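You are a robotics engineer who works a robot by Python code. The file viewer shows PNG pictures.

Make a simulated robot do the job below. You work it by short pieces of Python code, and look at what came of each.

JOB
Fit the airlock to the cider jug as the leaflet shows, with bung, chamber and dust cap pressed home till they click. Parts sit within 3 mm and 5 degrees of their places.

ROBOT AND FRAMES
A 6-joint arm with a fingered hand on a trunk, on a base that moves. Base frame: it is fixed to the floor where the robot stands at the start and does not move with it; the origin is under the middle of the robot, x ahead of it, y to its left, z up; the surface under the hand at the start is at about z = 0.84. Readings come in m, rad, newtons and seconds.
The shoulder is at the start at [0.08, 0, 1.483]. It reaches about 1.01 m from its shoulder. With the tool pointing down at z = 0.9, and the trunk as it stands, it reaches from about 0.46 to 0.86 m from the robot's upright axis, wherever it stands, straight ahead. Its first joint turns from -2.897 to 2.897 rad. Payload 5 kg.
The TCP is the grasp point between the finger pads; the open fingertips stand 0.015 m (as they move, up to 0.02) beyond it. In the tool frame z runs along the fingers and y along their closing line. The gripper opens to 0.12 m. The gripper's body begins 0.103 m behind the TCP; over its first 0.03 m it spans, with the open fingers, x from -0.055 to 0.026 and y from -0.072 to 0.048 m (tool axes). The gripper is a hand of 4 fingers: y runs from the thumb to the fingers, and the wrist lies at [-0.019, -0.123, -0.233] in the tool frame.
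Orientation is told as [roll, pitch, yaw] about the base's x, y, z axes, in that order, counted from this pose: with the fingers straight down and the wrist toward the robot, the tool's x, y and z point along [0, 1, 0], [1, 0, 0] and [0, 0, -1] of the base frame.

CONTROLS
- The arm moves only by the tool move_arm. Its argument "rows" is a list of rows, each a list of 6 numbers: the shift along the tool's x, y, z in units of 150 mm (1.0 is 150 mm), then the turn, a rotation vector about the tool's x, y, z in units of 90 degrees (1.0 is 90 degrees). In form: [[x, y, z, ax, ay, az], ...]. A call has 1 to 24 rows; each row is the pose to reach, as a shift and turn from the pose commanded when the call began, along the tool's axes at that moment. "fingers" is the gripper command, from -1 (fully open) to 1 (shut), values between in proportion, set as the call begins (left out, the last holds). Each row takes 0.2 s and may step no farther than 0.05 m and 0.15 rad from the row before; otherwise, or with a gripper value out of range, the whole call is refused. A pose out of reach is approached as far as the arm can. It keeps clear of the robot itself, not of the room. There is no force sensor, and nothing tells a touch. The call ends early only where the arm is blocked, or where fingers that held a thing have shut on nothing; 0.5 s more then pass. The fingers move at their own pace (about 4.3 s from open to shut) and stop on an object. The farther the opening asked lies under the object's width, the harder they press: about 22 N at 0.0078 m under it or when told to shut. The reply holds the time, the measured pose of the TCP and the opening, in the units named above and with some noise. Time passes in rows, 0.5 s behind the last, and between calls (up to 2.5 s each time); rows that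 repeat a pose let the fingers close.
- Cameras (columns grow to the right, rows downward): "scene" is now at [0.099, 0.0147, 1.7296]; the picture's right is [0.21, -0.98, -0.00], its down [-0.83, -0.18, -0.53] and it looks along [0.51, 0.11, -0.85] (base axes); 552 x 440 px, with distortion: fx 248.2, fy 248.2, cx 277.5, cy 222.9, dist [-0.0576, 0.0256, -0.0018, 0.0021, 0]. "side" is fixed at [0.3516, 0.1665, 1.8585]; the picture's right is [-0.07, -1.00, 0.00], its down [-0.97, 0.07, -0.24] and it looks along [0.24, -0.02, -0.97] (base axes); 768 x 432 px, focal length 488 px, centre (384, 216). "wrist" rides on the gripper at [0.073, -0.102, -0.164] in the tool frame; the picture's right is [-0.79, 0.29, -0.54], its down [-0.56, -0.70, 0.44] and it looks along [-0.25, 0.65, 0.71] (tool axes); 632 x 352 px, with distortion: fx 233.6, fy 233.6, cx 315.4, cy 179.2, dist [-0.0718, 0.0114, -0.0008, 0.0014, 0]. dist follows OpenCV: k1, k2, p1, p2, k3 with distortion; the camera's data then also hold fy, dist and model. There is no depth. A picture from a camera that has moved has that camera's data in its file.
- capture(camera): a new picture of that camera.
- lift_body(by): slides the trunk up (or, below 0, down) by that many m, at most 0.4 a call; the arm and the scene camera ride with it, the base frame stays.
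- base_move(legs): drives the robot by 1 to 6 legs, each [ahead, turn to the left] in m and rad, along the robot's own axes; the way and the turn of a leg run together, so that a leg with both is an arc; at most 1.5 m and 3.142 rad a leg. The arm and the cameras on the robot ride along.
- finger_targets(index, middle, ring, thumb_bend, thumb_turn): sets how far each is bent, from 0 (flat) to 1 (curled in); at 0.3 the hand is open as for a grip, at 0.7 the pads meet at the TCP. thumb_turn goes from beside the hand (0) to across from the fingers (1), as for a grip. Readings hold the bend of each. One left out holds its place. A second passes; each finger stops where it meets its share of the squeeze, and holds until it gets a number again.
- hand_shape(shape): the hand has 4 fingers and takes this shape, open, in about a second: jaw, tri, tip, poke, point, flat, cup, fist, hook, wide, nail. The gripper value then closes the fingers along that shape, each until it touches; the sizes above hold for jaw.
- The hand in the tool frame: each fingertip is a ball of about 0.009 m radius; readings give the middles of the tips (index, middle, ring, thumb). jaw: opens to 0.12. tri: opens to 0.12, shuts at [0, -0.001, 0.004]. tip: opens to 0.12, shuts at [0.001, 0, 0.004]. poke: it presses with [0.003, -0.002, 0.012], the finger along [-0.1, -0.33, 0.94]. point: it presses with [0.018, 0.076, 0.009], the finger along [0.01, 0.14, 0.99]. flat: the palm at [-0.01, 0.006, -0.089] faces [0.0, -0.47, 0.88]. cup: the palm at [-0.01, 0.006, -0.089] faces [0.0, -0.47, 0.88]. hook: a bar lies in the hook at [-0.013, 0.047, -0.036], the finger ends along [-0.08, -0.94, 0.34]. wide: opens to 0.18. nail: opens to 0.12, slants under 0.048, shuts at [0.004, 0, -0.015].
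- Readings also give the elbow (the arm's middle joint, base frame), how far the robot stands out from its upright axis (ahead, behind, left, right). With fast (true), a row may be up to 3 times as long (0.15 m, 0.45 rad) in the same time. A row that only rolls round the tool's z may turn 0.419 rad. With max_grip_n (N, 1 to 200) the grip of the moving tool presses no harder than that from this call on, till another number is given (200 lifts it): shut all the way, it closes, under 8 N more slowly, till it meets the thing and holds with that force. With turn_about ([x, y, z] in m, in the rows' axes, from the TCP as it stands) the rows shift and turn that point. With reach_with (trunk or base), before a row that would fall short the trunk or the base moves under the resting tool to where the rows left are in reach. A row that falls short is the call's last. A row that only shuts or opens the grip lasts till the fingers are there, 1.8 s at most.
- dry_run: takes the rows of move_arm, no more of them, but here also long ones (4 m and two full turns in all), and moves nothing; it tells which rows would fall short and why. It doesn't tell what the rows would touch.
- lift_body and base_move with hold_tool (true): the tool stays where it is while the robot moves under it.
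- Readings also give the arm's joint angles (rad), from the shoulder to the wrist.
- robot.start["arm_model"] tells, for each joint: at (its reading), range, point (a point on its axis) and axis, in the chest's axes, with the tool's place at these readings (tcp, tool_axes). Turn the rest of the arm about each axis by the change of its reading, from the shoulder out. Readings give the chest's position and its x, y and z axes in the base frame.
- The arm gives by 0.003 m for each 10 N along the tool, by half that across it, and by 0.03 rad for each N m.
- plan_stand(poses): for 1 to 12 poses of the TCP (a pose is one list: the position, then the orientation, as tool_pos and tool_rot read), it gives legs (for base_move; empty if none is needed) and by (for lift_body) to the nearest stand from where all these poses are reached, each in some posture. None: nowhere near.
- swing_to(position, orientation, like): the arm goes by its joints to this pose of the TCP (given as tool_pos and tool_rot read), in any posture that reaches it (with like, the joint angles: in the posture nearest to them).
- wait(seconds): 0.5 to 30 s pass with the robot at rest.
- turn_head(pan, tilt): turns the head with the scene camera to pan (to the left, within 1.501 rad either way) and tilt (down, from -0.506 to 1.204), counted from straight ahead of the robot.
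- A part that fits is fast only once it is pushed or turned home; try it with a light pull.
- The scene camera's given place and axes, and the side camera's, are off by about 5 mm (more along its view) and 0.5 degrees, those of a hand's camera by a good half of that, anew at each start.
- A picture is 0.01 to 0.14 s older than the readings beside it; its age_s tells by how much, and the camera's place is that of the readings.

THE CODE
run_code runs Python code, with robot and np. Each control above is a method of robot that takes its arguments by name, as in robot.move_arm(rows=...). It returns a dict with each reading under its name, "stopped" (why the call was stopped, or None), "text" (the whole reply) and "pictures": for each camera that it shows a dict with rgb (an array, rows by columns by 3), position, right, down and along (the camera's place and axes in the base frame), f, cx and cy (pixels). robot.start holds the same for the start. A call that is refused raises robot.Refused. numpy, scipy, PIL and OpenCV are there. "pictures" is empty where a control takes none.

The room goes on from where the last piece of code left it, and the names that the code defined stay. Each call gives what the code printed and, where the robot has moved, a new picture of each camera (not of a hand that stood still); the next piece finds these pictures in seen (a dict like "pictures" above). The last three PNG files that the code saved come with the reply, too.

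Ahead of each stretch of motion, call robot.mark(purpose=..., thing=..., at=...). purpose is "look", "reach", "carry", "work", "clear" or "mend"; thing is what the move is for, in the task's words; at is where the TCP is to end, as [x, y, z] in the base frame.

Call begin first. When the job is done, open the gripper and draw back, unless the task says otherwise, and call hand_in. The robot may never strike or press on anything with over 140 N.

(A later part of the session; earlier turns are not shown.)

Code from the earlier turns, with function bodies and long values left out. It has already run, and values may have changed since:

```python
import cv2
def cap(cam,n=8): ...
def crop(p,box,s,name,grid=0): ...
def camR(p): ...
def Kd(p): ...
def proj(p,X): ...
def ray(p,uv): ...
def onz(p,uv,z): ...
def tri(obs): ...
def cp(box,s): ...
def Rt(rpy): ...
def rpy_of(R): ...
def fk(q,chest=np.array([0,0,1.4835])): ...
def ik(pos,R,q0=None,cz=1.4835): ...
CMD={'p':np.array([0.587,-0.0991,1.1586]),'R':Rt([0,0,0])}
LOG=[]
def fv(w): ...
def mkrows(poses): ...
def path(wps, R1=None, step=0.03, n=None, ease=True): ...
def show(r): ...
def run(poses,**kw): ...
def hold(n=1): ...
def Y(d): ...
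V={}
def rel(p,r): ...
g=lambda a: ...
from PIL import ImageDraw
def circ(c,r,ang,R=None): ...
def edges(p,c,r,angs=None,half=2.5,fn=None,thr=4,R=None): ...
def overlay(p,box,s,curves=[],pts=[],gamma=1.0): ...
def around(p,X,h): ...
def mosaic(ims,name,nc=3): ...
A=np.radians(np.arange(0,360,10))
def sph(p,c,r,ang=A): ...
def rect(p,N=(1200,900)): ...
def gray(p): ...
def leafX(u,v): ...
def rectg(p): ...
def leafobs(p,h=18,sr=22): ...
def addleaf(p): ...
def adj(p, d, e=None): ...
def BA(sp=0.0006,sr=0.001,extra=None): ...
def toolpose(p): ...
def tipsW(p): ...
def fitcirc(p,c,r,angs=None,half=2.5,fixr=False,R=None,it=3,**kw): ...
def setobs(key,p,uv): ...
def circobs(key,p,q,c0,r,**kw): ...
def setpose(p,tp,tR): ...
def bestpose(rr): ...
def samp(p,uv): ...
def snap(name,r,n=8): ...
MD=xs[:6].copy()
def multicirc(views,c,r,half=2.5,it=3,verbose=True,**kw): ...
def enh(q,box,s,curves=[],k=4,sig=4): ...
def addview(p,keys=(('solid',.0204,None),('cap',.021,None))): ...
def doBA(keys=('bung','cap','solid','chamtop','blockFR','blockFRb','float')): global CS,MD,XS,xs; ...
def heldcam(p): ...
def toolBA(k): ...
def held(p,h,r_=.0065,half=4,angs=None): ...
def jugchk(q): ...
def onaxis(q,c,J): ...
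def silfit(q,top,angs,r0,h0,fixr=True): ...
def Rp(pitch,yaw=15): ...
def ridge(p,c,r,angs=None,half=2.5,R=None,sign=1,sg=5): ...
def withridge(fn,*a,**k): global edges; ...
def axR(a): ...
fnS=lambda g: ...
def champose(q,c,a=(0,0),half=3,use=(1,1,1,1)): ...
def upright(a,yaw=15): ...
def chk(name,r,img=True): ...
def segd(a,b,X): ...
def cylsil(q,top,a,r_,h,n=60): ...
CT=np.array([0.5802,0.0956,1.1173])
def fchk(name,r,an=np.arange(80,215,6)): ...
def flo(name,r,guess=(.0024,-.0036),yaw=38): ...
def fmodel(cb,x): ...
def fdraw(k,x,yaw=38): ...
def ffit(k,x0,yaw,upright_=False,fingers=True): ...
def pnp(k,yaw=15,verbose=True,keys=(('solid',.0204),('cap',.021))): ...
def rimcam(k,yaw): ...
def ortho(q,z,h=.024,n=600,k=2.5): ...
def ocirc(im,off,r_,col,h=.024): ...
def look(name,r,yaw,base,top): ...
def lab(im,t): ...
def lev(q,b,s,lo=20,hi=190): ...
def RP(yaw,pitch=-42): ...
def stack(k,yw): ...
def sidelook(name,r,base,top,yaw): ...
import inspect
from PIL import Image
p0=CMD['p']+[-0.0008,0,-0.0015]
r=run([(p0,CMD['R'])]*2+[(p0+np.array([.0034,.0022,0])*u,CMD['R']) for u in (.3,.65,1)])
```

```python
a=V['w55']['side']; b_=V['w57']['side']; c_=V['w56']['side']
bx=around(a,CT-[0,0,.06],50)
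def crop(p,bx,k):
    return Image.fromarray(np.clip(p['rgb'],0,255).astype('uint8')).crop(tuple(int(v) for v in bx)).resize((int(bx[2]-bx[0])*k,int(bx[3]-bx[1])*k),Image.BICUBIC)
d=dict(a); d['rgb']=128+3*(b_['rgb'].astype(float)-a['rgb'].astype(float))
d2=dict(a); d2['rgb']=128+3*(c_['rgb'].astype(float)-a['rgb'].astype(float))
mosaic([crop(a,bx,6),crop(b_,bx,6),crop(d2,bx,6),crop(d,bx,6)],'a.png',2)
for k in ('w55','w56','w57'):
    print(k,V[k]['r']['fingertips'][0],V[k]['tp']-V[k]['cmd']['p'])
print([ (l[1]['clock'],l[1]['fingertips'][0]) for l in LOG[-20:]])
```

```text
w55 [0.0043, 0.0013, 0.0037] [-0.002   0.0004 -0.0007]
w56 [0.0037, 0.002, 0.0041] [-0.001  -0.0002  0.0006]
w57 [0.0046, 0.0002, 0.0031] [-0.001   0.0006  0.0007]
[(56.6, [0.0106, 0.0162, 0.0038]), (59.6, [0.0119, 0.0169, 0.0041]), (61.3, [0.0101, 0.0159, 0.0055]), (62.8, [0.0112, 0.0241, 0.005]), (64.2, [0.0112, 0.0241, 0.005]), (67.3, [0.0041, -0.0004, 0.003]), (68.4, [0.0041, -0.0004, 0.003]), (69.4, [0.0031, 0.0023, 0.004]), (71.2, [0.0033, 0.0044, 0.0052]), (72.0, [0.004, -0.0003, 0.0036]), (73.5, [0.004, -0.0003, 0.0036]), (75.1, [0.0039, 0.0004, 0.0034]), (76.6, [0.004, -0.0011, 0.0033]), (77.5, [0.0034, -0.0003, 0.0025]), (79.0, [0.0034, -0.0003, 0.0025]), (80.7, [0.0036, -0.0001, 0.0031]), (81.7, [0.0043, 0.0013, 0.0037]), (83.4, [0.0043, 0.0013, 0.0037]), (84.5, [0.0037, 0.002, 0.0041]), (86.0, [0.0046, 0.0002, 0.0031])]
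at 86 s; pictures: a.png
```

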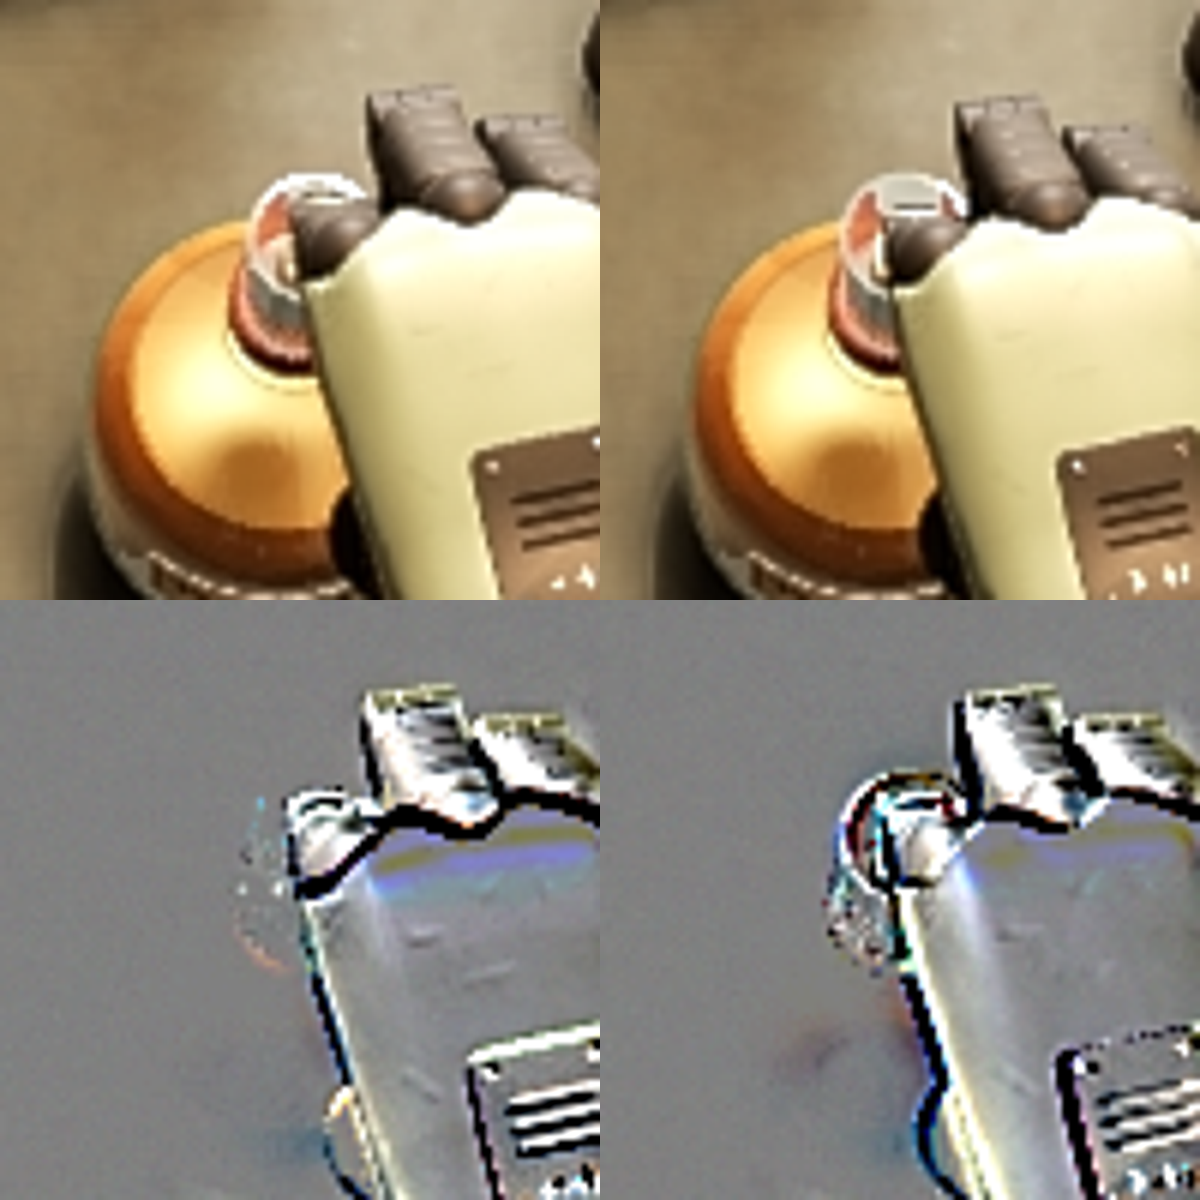

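```python
p0=CMD['p'].copy(); dv=np.array([.0015,0,.0007])
robot.mark(purpose='mend',thing='float',at=[float(v) for v in p0+dv])
r=run([(p0+dv*u,CMD['R']) for u in (.5,1)])
print(r['bend'],r['fingertips'][0])
sidelook('w58',r,(-3.4,-2.2),(0,0),8)
```

```text
t 86.9 stopped None pos [0.5795, 0.091, 1.1211] rot [0.001, -0.699, 0.135] w 0.0
  cmd [0.5798 0.091  1.1217] [-0.     -0.6981  0.1396] err mm [-0.3  0.  -0.6]
  tips [[0.0029, 0.002, 0.0042], [-0.0121, -0.004, -0.0555], [-0.0332, -0.0083, -0.0646], [0.0082, -0.0041, -0.0491]] bend [0.71, 0.93, 0.95, 1.0, 1.0] chest [-0.0008, 0.0003, 1.5205] q [-0.145, -0.25, 0.0, 2.244, -0.01, -0.651, 0.014]
[0.71, 0.93, 0.95, 1.0, 1.0] [0.0029, 0.002, 0.0042]
  tool best [0.579  0.0911 1.1212] [ 0.0034 -0.6981  0.1345] given [0.5808 0.0919 1.1208] [ 0.0037 -0.6976  0.1374]
tool [0.5787 0.0894 1.1202] ball [ 2.3 -2.8] 1.1183
Traceback (most recent call last):
  File "code83", line 5, in <module>
    sidelook('w58',r,(-3.4,-2.2),(0,0),8)
    ~~~~~~~~^^^^^^^^^^^^^^^^^^^^^^^^^^^^^
  File "code77", line 19, in sidelook
    im=enh(q,b,7,k=3,sig=3); dr=ImageDraw.Draw(im)
  File "code21", line 22, in enh
    qq=dict(q); qq['rgb']=g.astype(np.uint8); return overlay(qq,box,s,curves)
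                                                     ~~~~~~~^^^^^^^^^^^^^^^^^
  File "code11", line 29, in overlay
    im=crop(rgb,box,s,None); d=ImageDraw.Draw(im); cols=['cyan','lime','magenta','yellow','white','blue']
TypeError: crop() takes 3 positional arguments but 4 were given
at 87 s; pictures: scene, wrist, side
```

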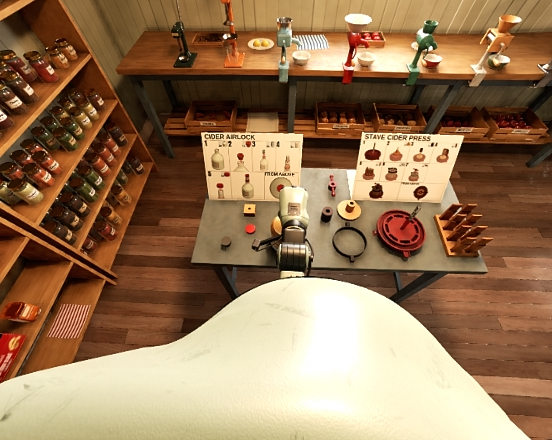

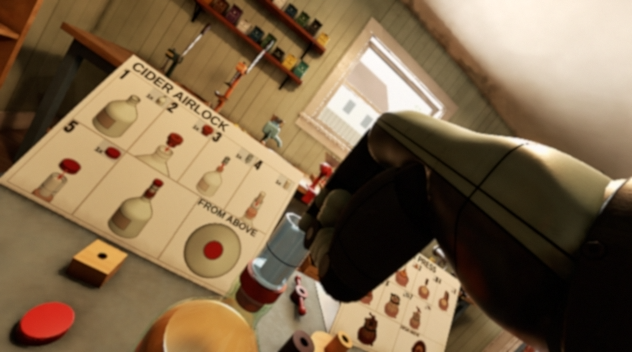

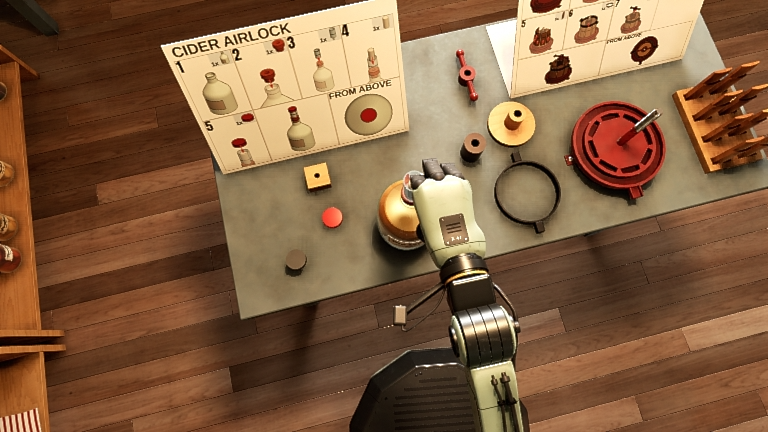

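```python
def crop(p,box,s,name,grid=0):
    im=Image.fromarray(p['rgb'] if isinstance(p,dict) else p).crop(box)
    im=im.resize((int(im.width*s),int(im.height*s)),Image.LANCZOS)
    if name: im.save(name)
    return im
sidelook('w58',r,(-3.4,-2.2),(-3.4,-2.2),8)
def cmp(ks,fn='b.png'):
    ims=[]
    for k in ks:
        q=adj(V[k],MD); ims.append(enh(q,around(q,CT-[0,0,.025],45),5,k=3,sig=3))
    for k in ks:
        SA=V[k]['side']; ims.append(overlay(SA,around(SA,CT,18),12.5,[circ(CT,.0179,A)]))
    mosaic(ims,fn,len(ks))
cmp(['w56','w57','w58'])
```

```text
tool best [0.579  0.0911 1.1212] [ 0.0034 -0.6981  0.1345] given [0.5808 0.0919 1.1208] [ 0.0037 -0.6976  0.1374]
tool [0.5787 0.0895 1.1203] ball [ 2.3 -2.6] 1.1184
at 87 s; pictures: a.png, b.png
```

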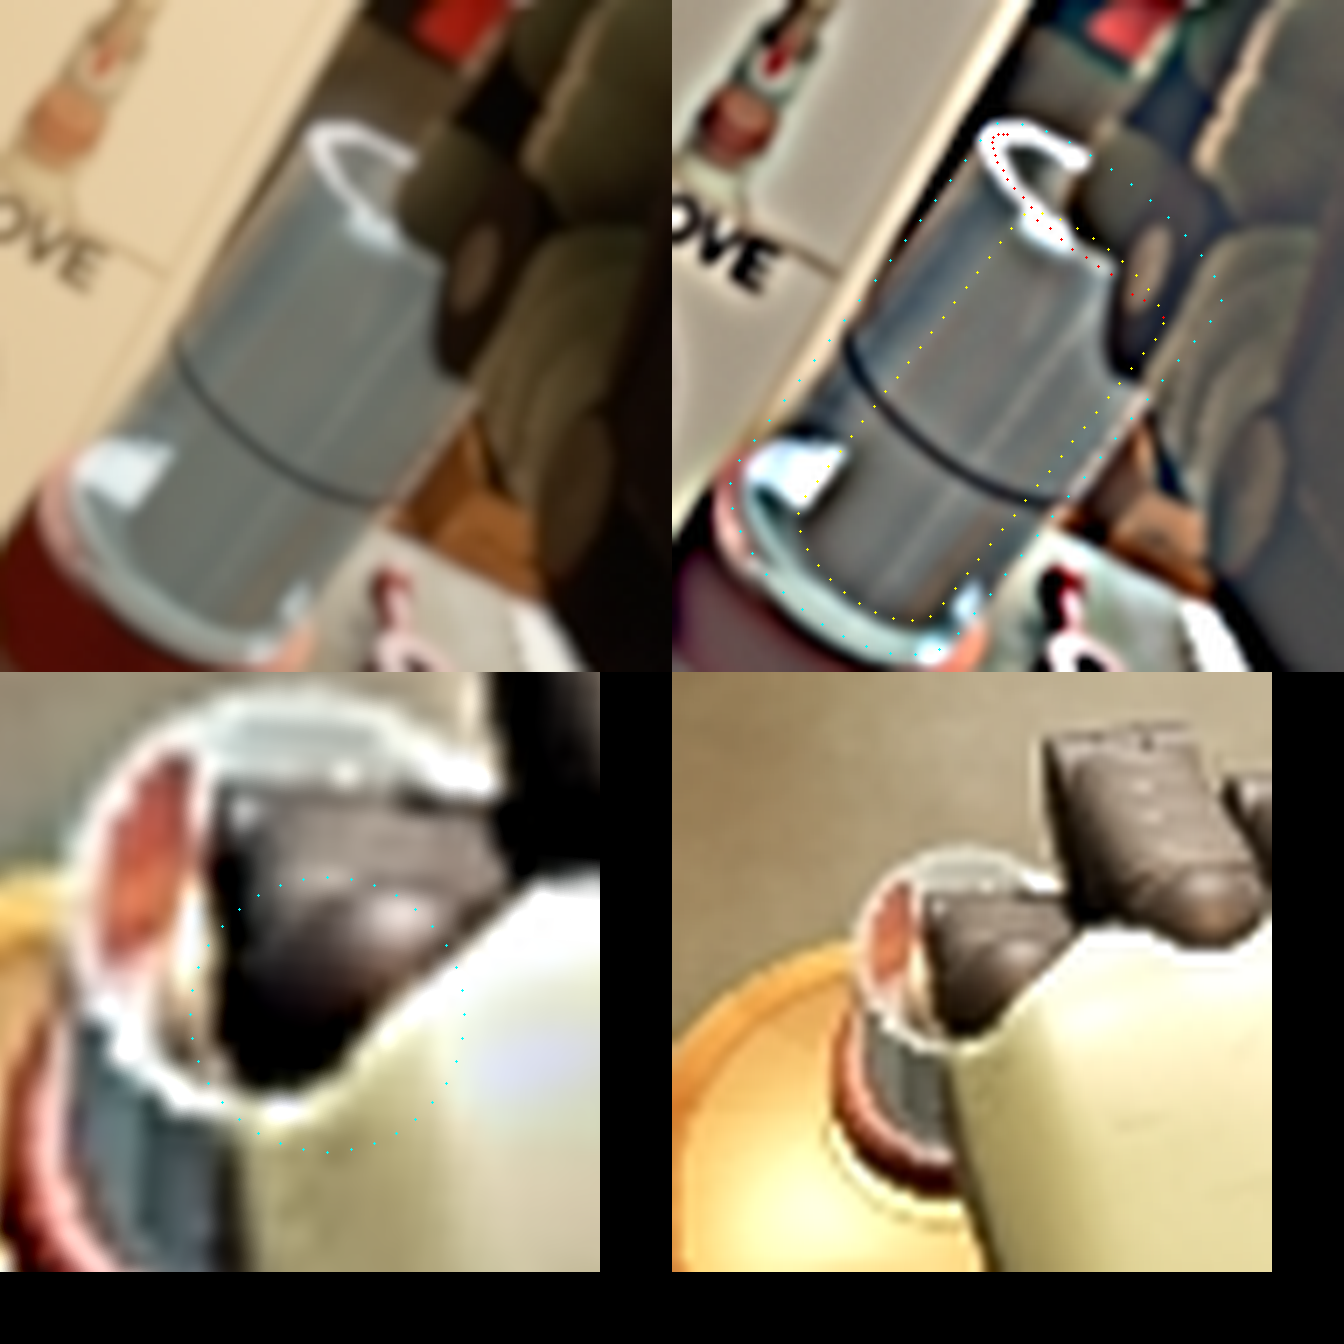

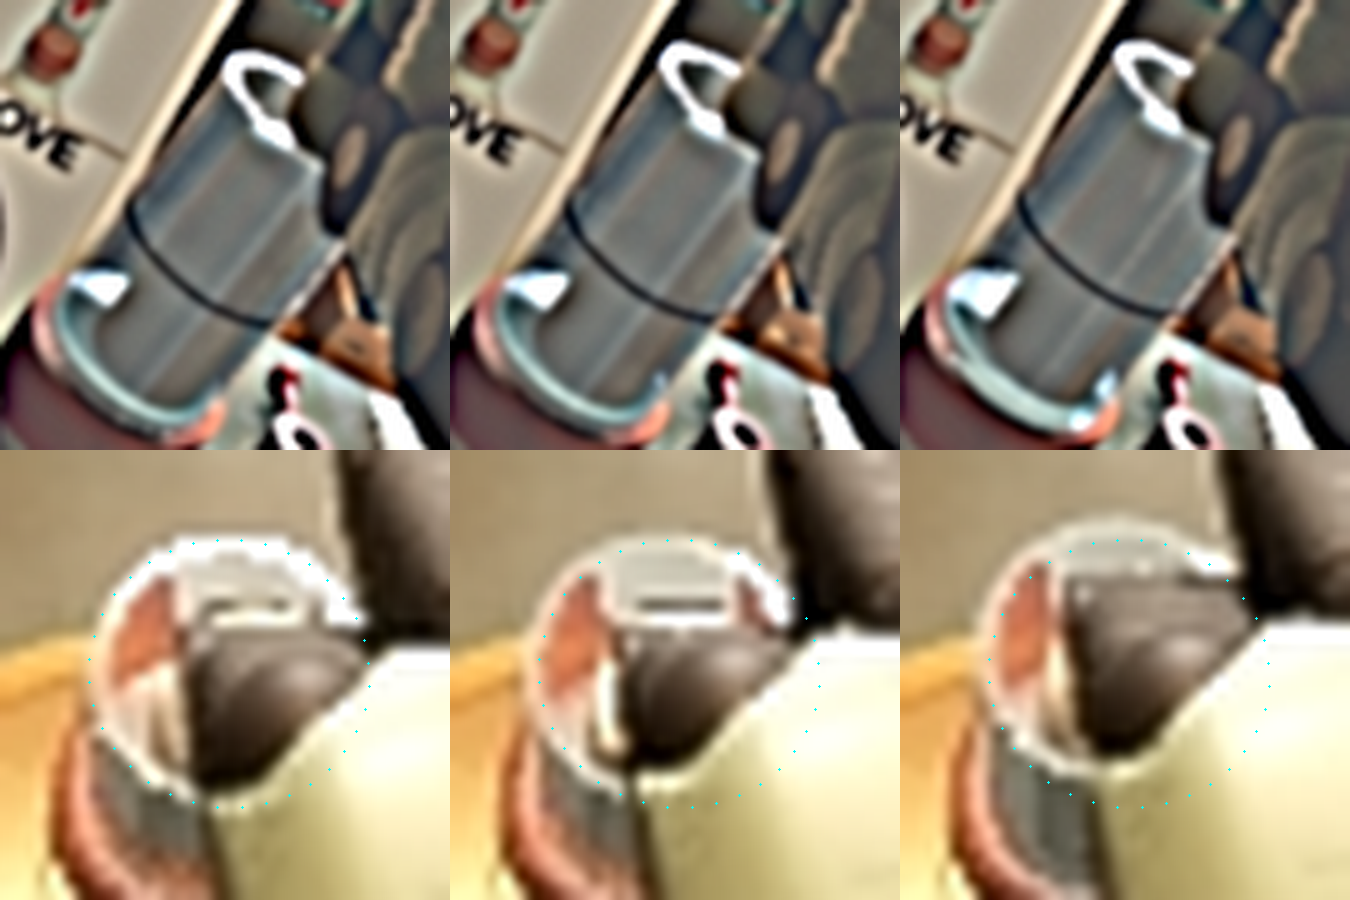

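```python
ims=[]
for k in ('w56','w57','w58'):
    q=adj(V[k],MD); b=around(q,CT-[0,0,.05],26); ims.append(overlay(q,b,9,gamma=.8))
for k in ('w56','w57','w58'):
    q=adj(V[k],MD); b=around(q,CT-[0,0,.05],26); ims.append(enh(q,b,9,k=2,sig=3))
for k in ('w56','w57','w58'):
    q=adj(V[k],MD); b=around(q,CT-[0,0,.005],26); ims.append(overlay(q,b,9,gamma=.6))
mosaic(ims,'a.png',3)
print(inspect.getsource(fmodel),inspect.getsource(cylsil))
```

```text
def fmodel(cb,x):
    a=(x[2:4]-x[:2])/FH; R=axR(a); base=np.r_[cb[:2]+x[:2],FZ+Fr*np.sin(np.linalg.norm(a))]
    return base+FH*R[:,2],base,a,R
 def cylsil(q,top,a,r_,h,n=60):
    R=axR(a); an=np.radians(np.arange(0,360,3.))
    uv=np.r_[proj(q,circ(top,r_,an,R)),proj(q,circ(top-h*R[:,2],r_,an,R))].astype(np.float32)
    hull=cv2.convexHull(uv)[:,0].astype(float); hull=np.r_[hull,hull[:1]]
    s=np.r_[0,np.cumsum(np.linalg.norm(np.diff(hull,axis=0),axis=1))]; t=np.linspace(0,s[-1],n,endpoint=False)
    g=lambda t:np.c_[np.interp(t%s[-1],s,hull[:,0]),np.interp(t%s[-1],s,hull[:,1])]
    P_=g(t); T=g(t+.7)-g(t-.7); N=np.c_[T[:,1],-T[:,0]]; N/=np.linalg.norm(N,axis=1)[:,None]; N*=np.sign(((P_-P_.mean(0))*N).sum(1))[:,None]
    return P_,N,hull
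at 87 s; pictures: a.png
```

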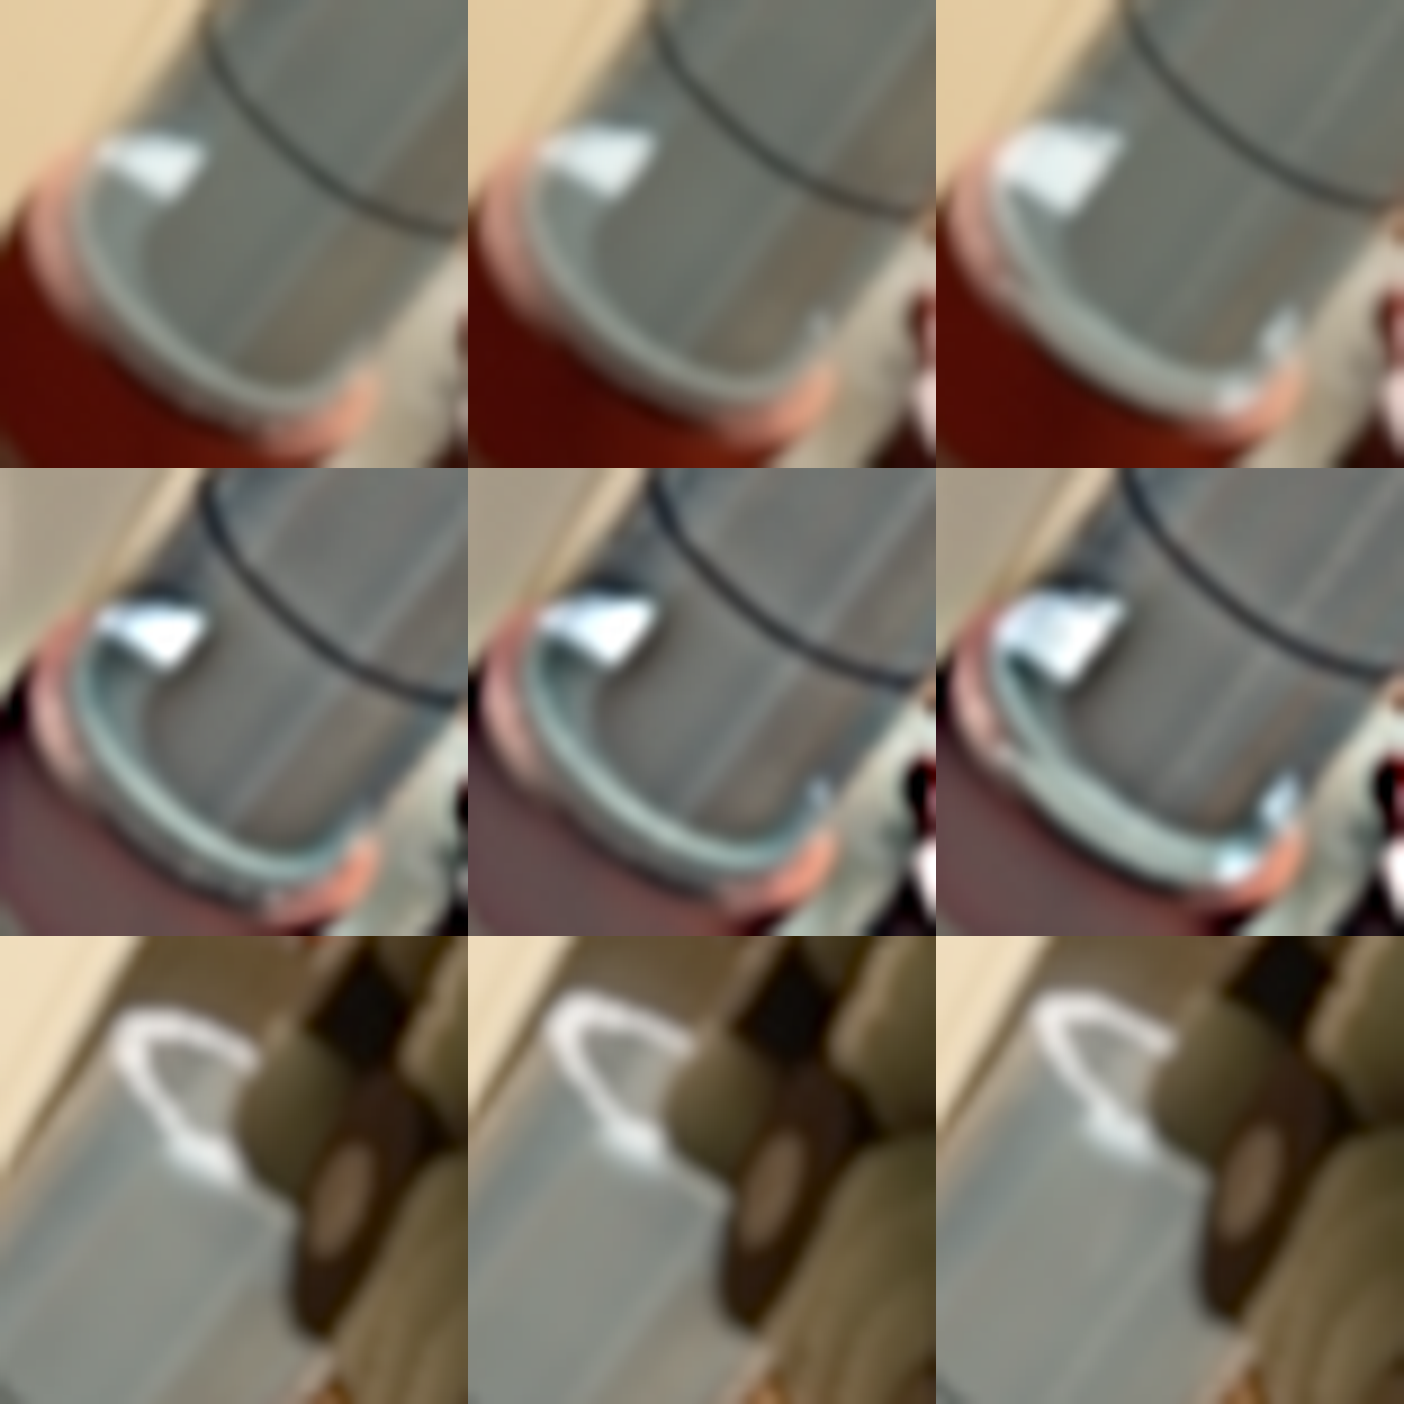

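```python
p0=CMD['p'].copy(); dv=np.array([-.0008,-.004,.0003])
robot.mark(purpose='mend',thing='float',at=[float(v) for v in p0+dv])
r=run([(p0+dv*u,CMD['R']) for u in (.35,.7,1)])
print(r['bend'],r['fingertips'][0])
sidelook('w59',r,(-3.4,-2.2),(-3.4,-2.2),8); cmp(['w56','w58','w59'])
```

```text
t 88.1 stopped None pos [0.5776, 0.0856, 1.1219] rot [0.003, -0.699, 0.135] w 0.0
  cmd [0.579 0.087 1.122] [-0.     -0.6981  0.1396] err mm [-1.4 -1.4 -0.1]
  tips [[0.0038, -0.0014, 0.0031], [-0.0121, -0.004, -0.0555], [-0.0332, -0.0083, -0.0646], [0.0082, -0.0041, -0.0491]] bend [0.71, 0.93, 0.95, 1.0, 1.0] chest [-0.001, 0.0003, 1.5206] q [-0.127, -0.253, 0.0, 2.246, 0.017, -0.651, -0.012]
[0.71, 0.93, 0.95, 1.0, 1.0] [0.0038, -0.0014, 0.0031]
  tool best [0.5778 0.0858 1.1215] [ 0.004  -0.6977  0.1343] given [0.5796 0.0876 1.122 ] [ 0.0037 -0.6989  0.1366]
tool [0.5783 0.0893 1.1222] ball [-1.5 -2.4] 1.1189
at 88 s; pictures: scene, wrist, side, a.png, b.png
```

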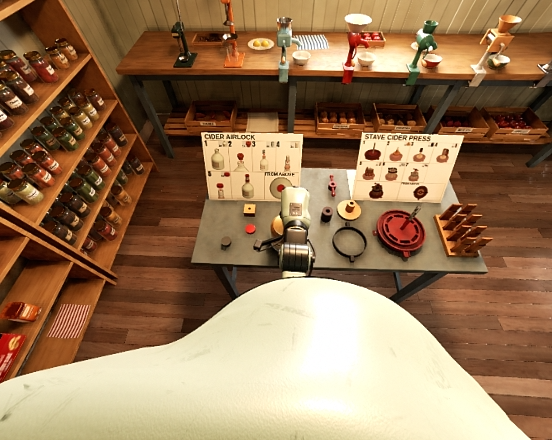

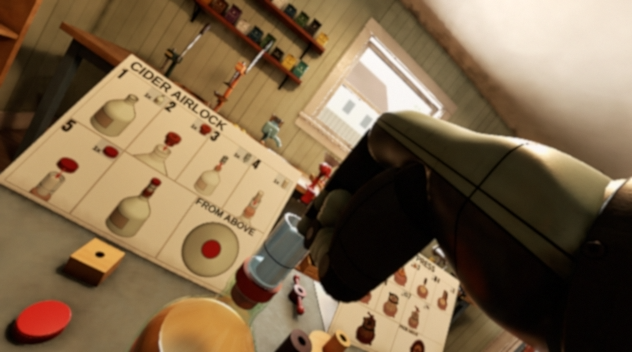

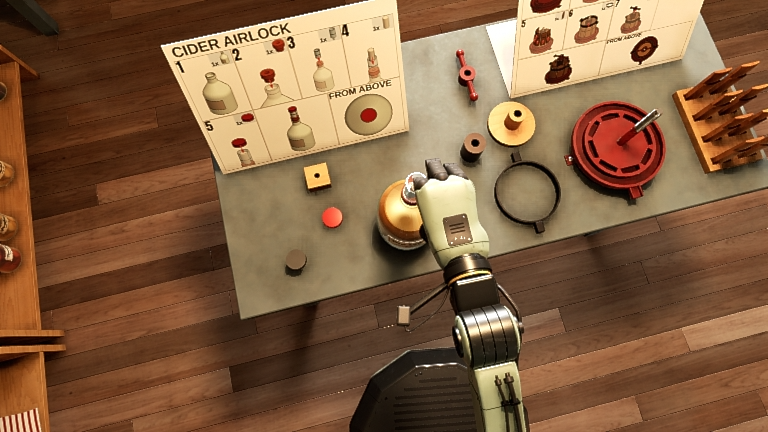

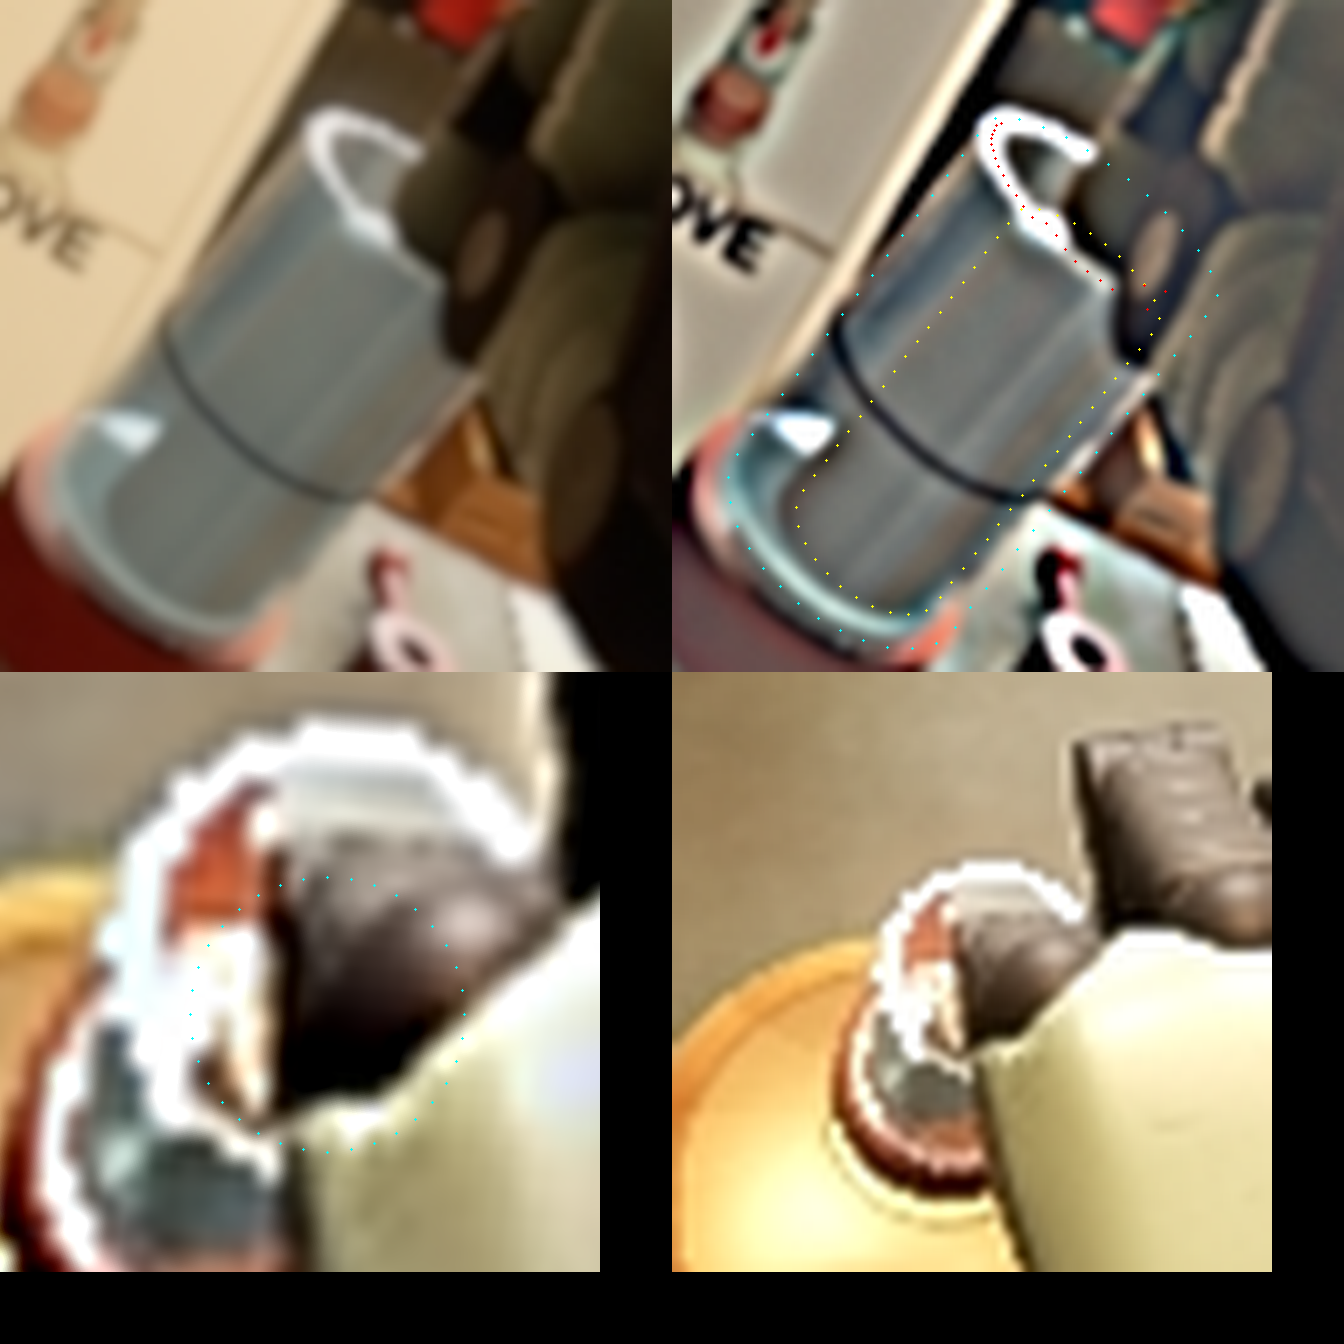

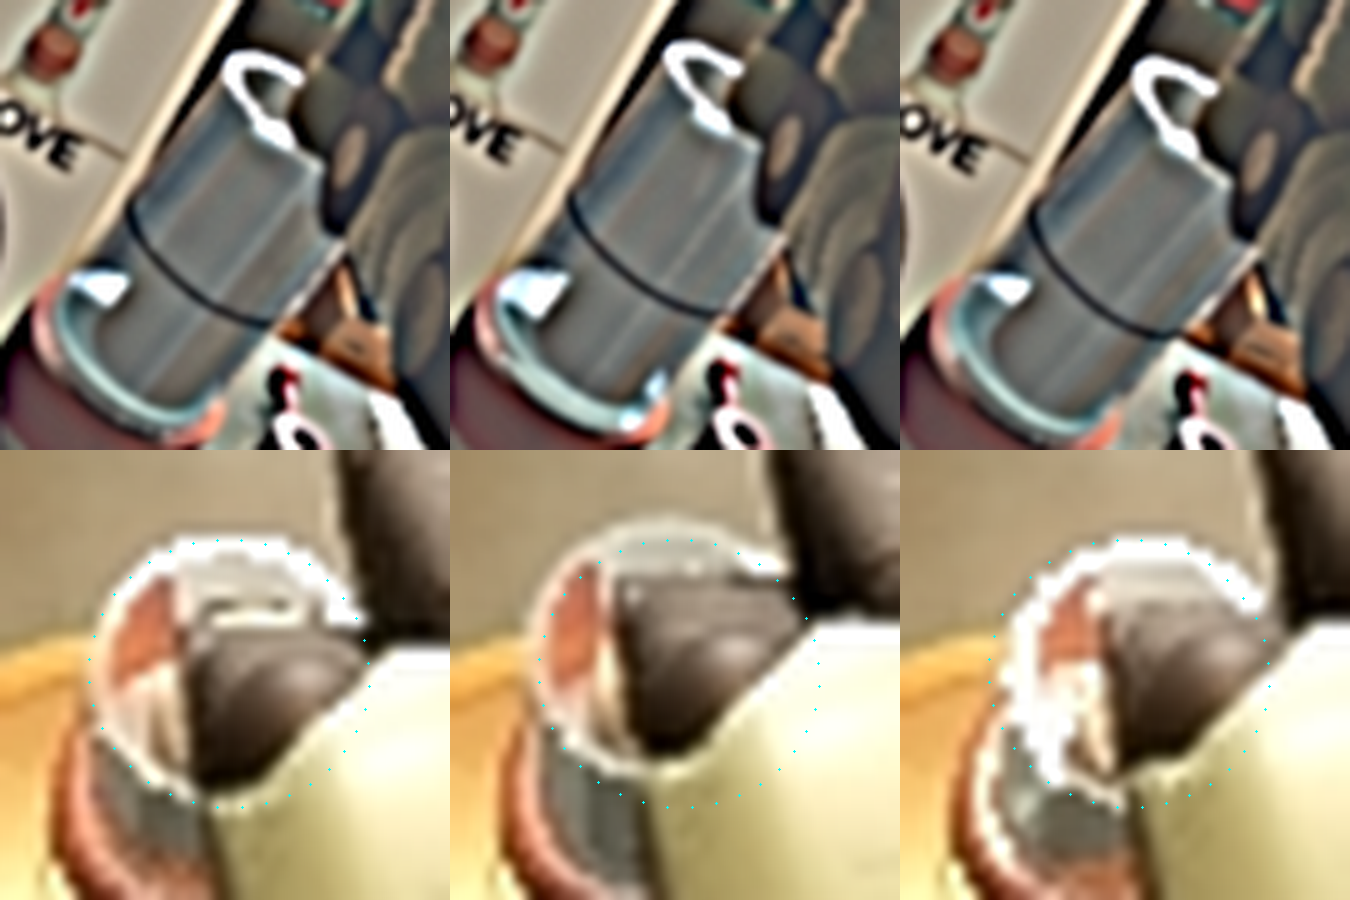

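```python
bl=np.array([0.0036,0.0003,0.0036]); piv=CMD['p']+CMD['R']@bl
dv=np.array([.0025,.0017,0]); ps=[]
for u in np.arange(1,9)/8:
    s_=.5*u+.5*u*u*(3-2*u); R=RP(8-22*s_,-40); ps.append((piv+dv*min(1,.3+.7*s_)-R@bl,R))
print(robot.dry_run(rows=mkrows(ps))['text'][:300])
robot.mark(purpose='mend',thing='float',at=[float(v) for v in ps[-1][0]])
r=run(ps)
print(r['bend'],r['fingertips'][0])
sidelook('w60',r,(-3.4,-2.2),(-3.4,-2.2),-14); cmp(['w56','w59','w60'])
```

```text
every row is in reach
fingertips at the last pose, as now bent (base frame): [[0.582, 0.093, 1.118], [0.54, 0.087, 1.161], [0.525, 0.069, 1.167], [0.548, 0.106, 1.156]]
t 90.3 stopped None pos [0.5798, 0.0903, 1.1226] rot [0.007, -0.7, -0.25] w 0.0
  cmd [0.5802 0.0897 1.122 ] [-0.     -0.6981 -0.2443] err mm [-0.4  0.6  0.6]
  tips [[0.0035, 0.003, 0.0051], [-0.0121, -0.004, -0.0555], [-0.0332, -0.0083, -0.0646], [0.0082, -0.0041, -0.0491]] bend [0.7, 0.93, 0.95, 1.0, 1.0] chest [-0.0007, 0.0005, 1.5205] q [-0.466, -0.182, 0.0, 2.187, -0.892, -0.958, 0.813]
[0.7, 0.93, 0.95, 1.0, 1.0] [0.0035, 0.003, 0.0051]
  tool best [0.5797 0.0899 1.1223] [ 0.0052 -0.6996 -0.2494] given [0.5804 0.0907 1.1217] [ 0.0042 -0.6981 -0.2451]
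tool [0.5796 0.0898 1.1218] ball [ 5.6 -3.8] 1.1198
at 90 s; pictures: scene, wrist, side, a.png, b.png
```

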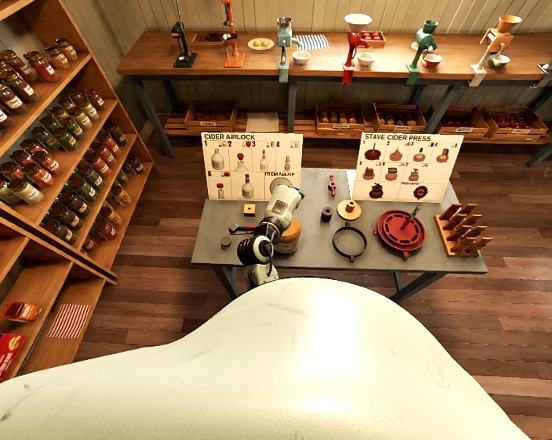

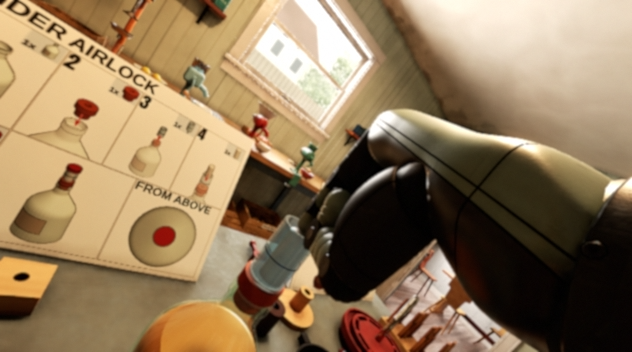

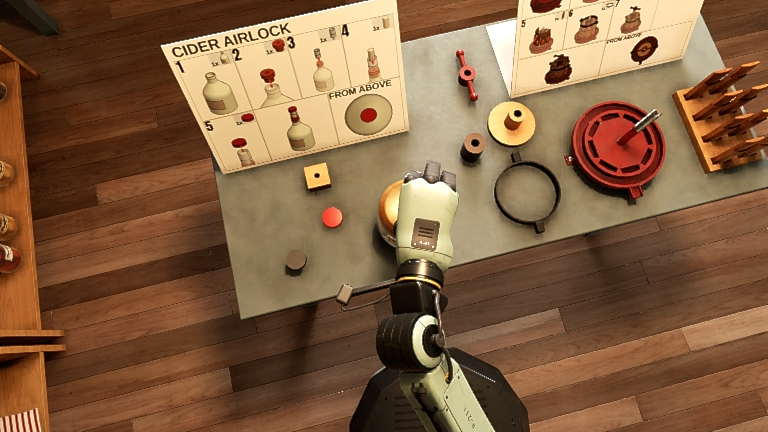

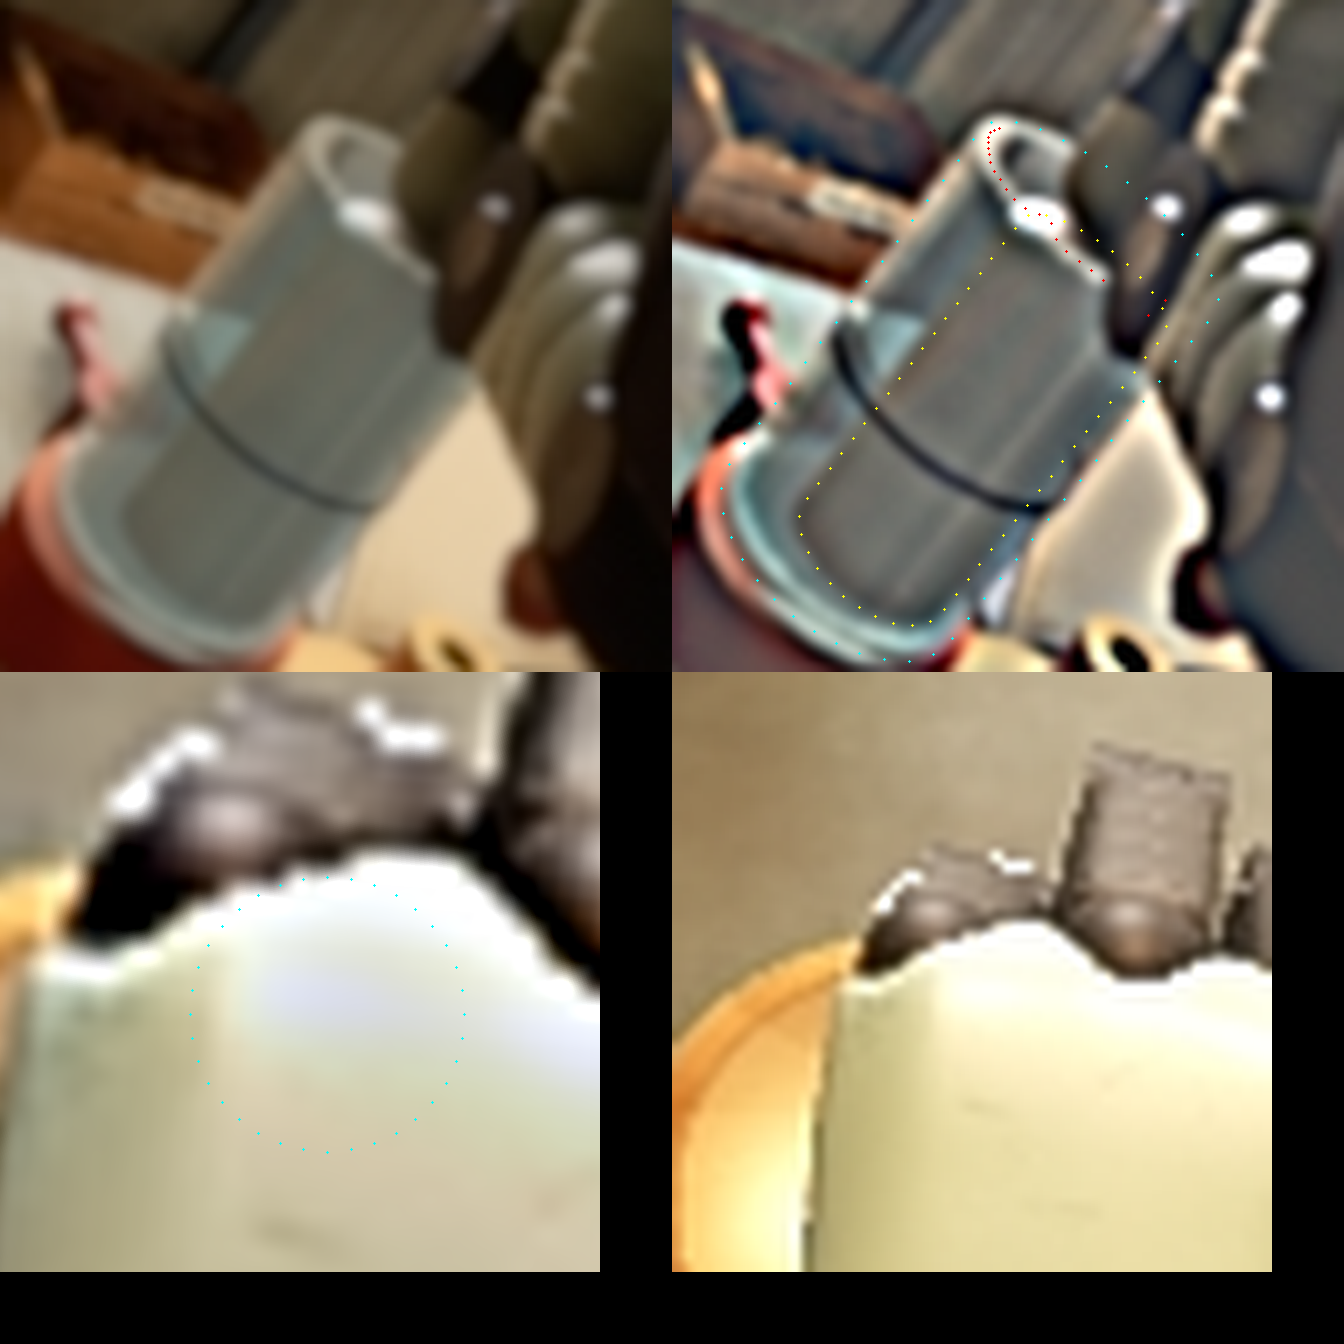

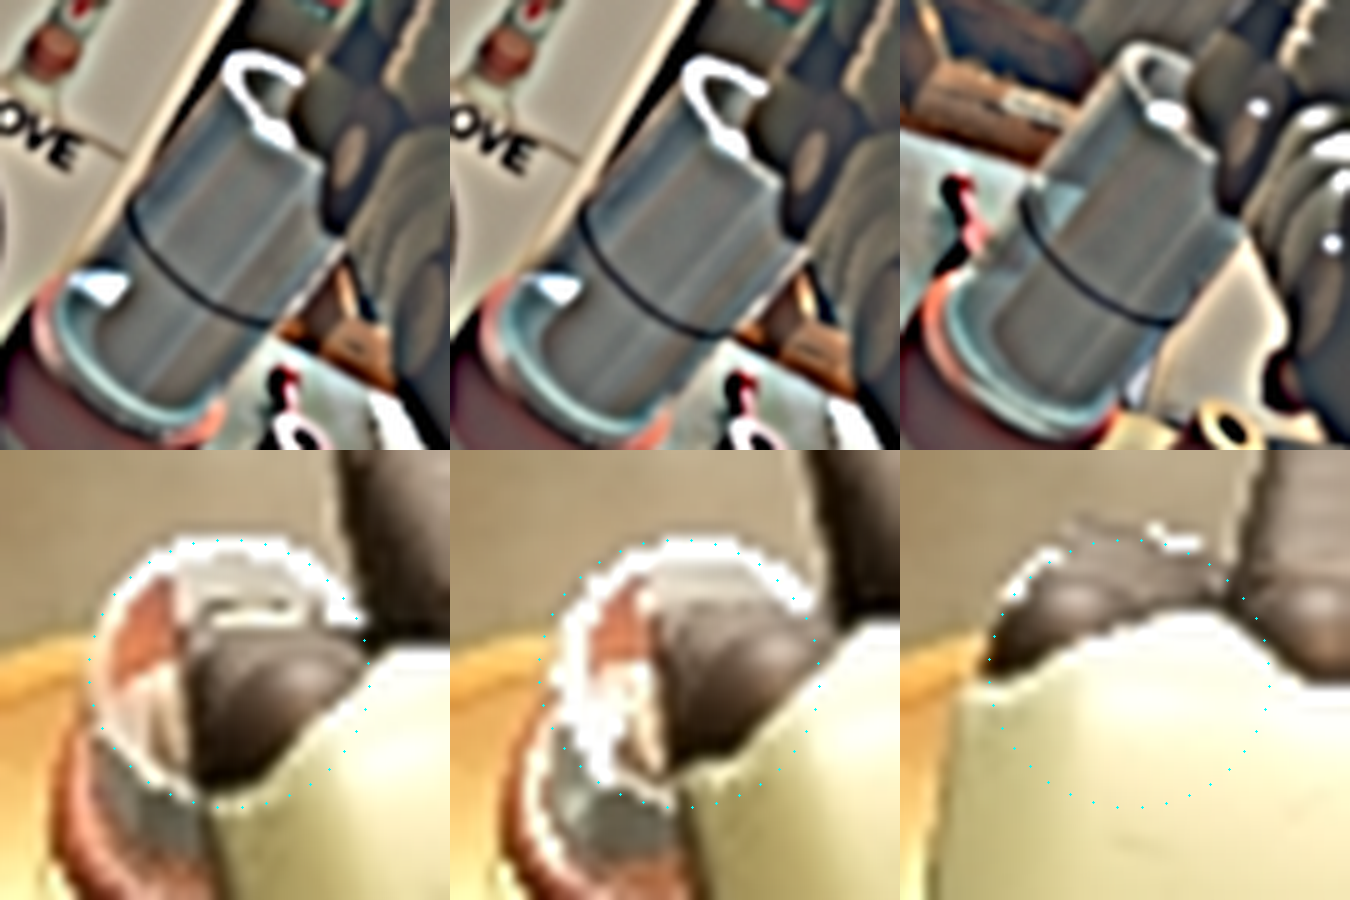

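```python
def rect(k,s=9,kk=2.5,w=26,z0=1.045,z1=1.135):
    q=adj(V[k],MD); c=np.r_[CT[:2],1.09]; d=c-q['position']; dh=np.r_[d[:2],0]; dh/=np.linalg.norm(dh); rt=np.array([dh[1],-dh[0],0])
    us=np.arange(-w*s,w*s)/s/1000; zs=np.arange(z1*1000*s,z0*1000*s,-1)/s/1000
    U,Z=np.meshgrid(us,zs); X=np.r_[CT[:2],0]+U[...,None]*rt+Z[...,None]*np.array([0,0,1.])
    uv=proj(q,X.reshape(-1,3)).reshape(U.shape+(2,)).astype(np.float32)-PIXO
    f=q['f32'].astype(np.float32); f=f+kk*(f-cv2.GaussianBlur(f,(0,0),2))
    im=cv2.remap(f,uv[...,0],uv[...,1],cv2.INTER_CUBIC); im=np.clip((im-50)*1.9,0,255).astype(np.uint8)
    im=Image.fromarray(im); dr=ImageDraw.Draw(im)
    for u in range(-25,26,5):
        for z in range(int(z0*1000),int(z1*1000),10):
            x_,y_=(u+w)*s,(z1*1000-z)*s; dr.ellipse([x_-1,y_-1,x_+1,y_+1],fill='red' if u==0 else 'yellow')
    print(k,'view dir',np.degrees(np.arctan2(dh[1],dh[0])).round(1),'right',rt.round(2),'dist',np.linalg.norm(d[:2]).round(3),'cam z',q['position'][2].round(4))
    return im
PIXO=.5
mosaic([rect(k) for k in ('w55','w57','w58','w56','w59','w60')],'a.png',3)
```

```text
w55 view dir -11.7 right [-0.2  -0.98  0.  ] dist 0.2 cam z 1.1971
w57 view dir -12.3 right [-0.21 -0.98  0.  ] dist 0.197 cam z 1.1816
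w58 view dir -12.3 right [-0.21 -0.98  0.  ] dist 0.195 cam z 1.1811
w56 view dir -11.3 right [-0.2  -0.98  0.  ] dist 0.199 cam z 1.1831
w59 view dir -10.7 right [-0.19 -0.98  0.  ] dist 0.195 cam z 1.1815
w60 view dir -34.1 right [-0.56 -0.83  0.  ] dist 0.192 cam z 1.182
at 90 s; pictures: a.png
```

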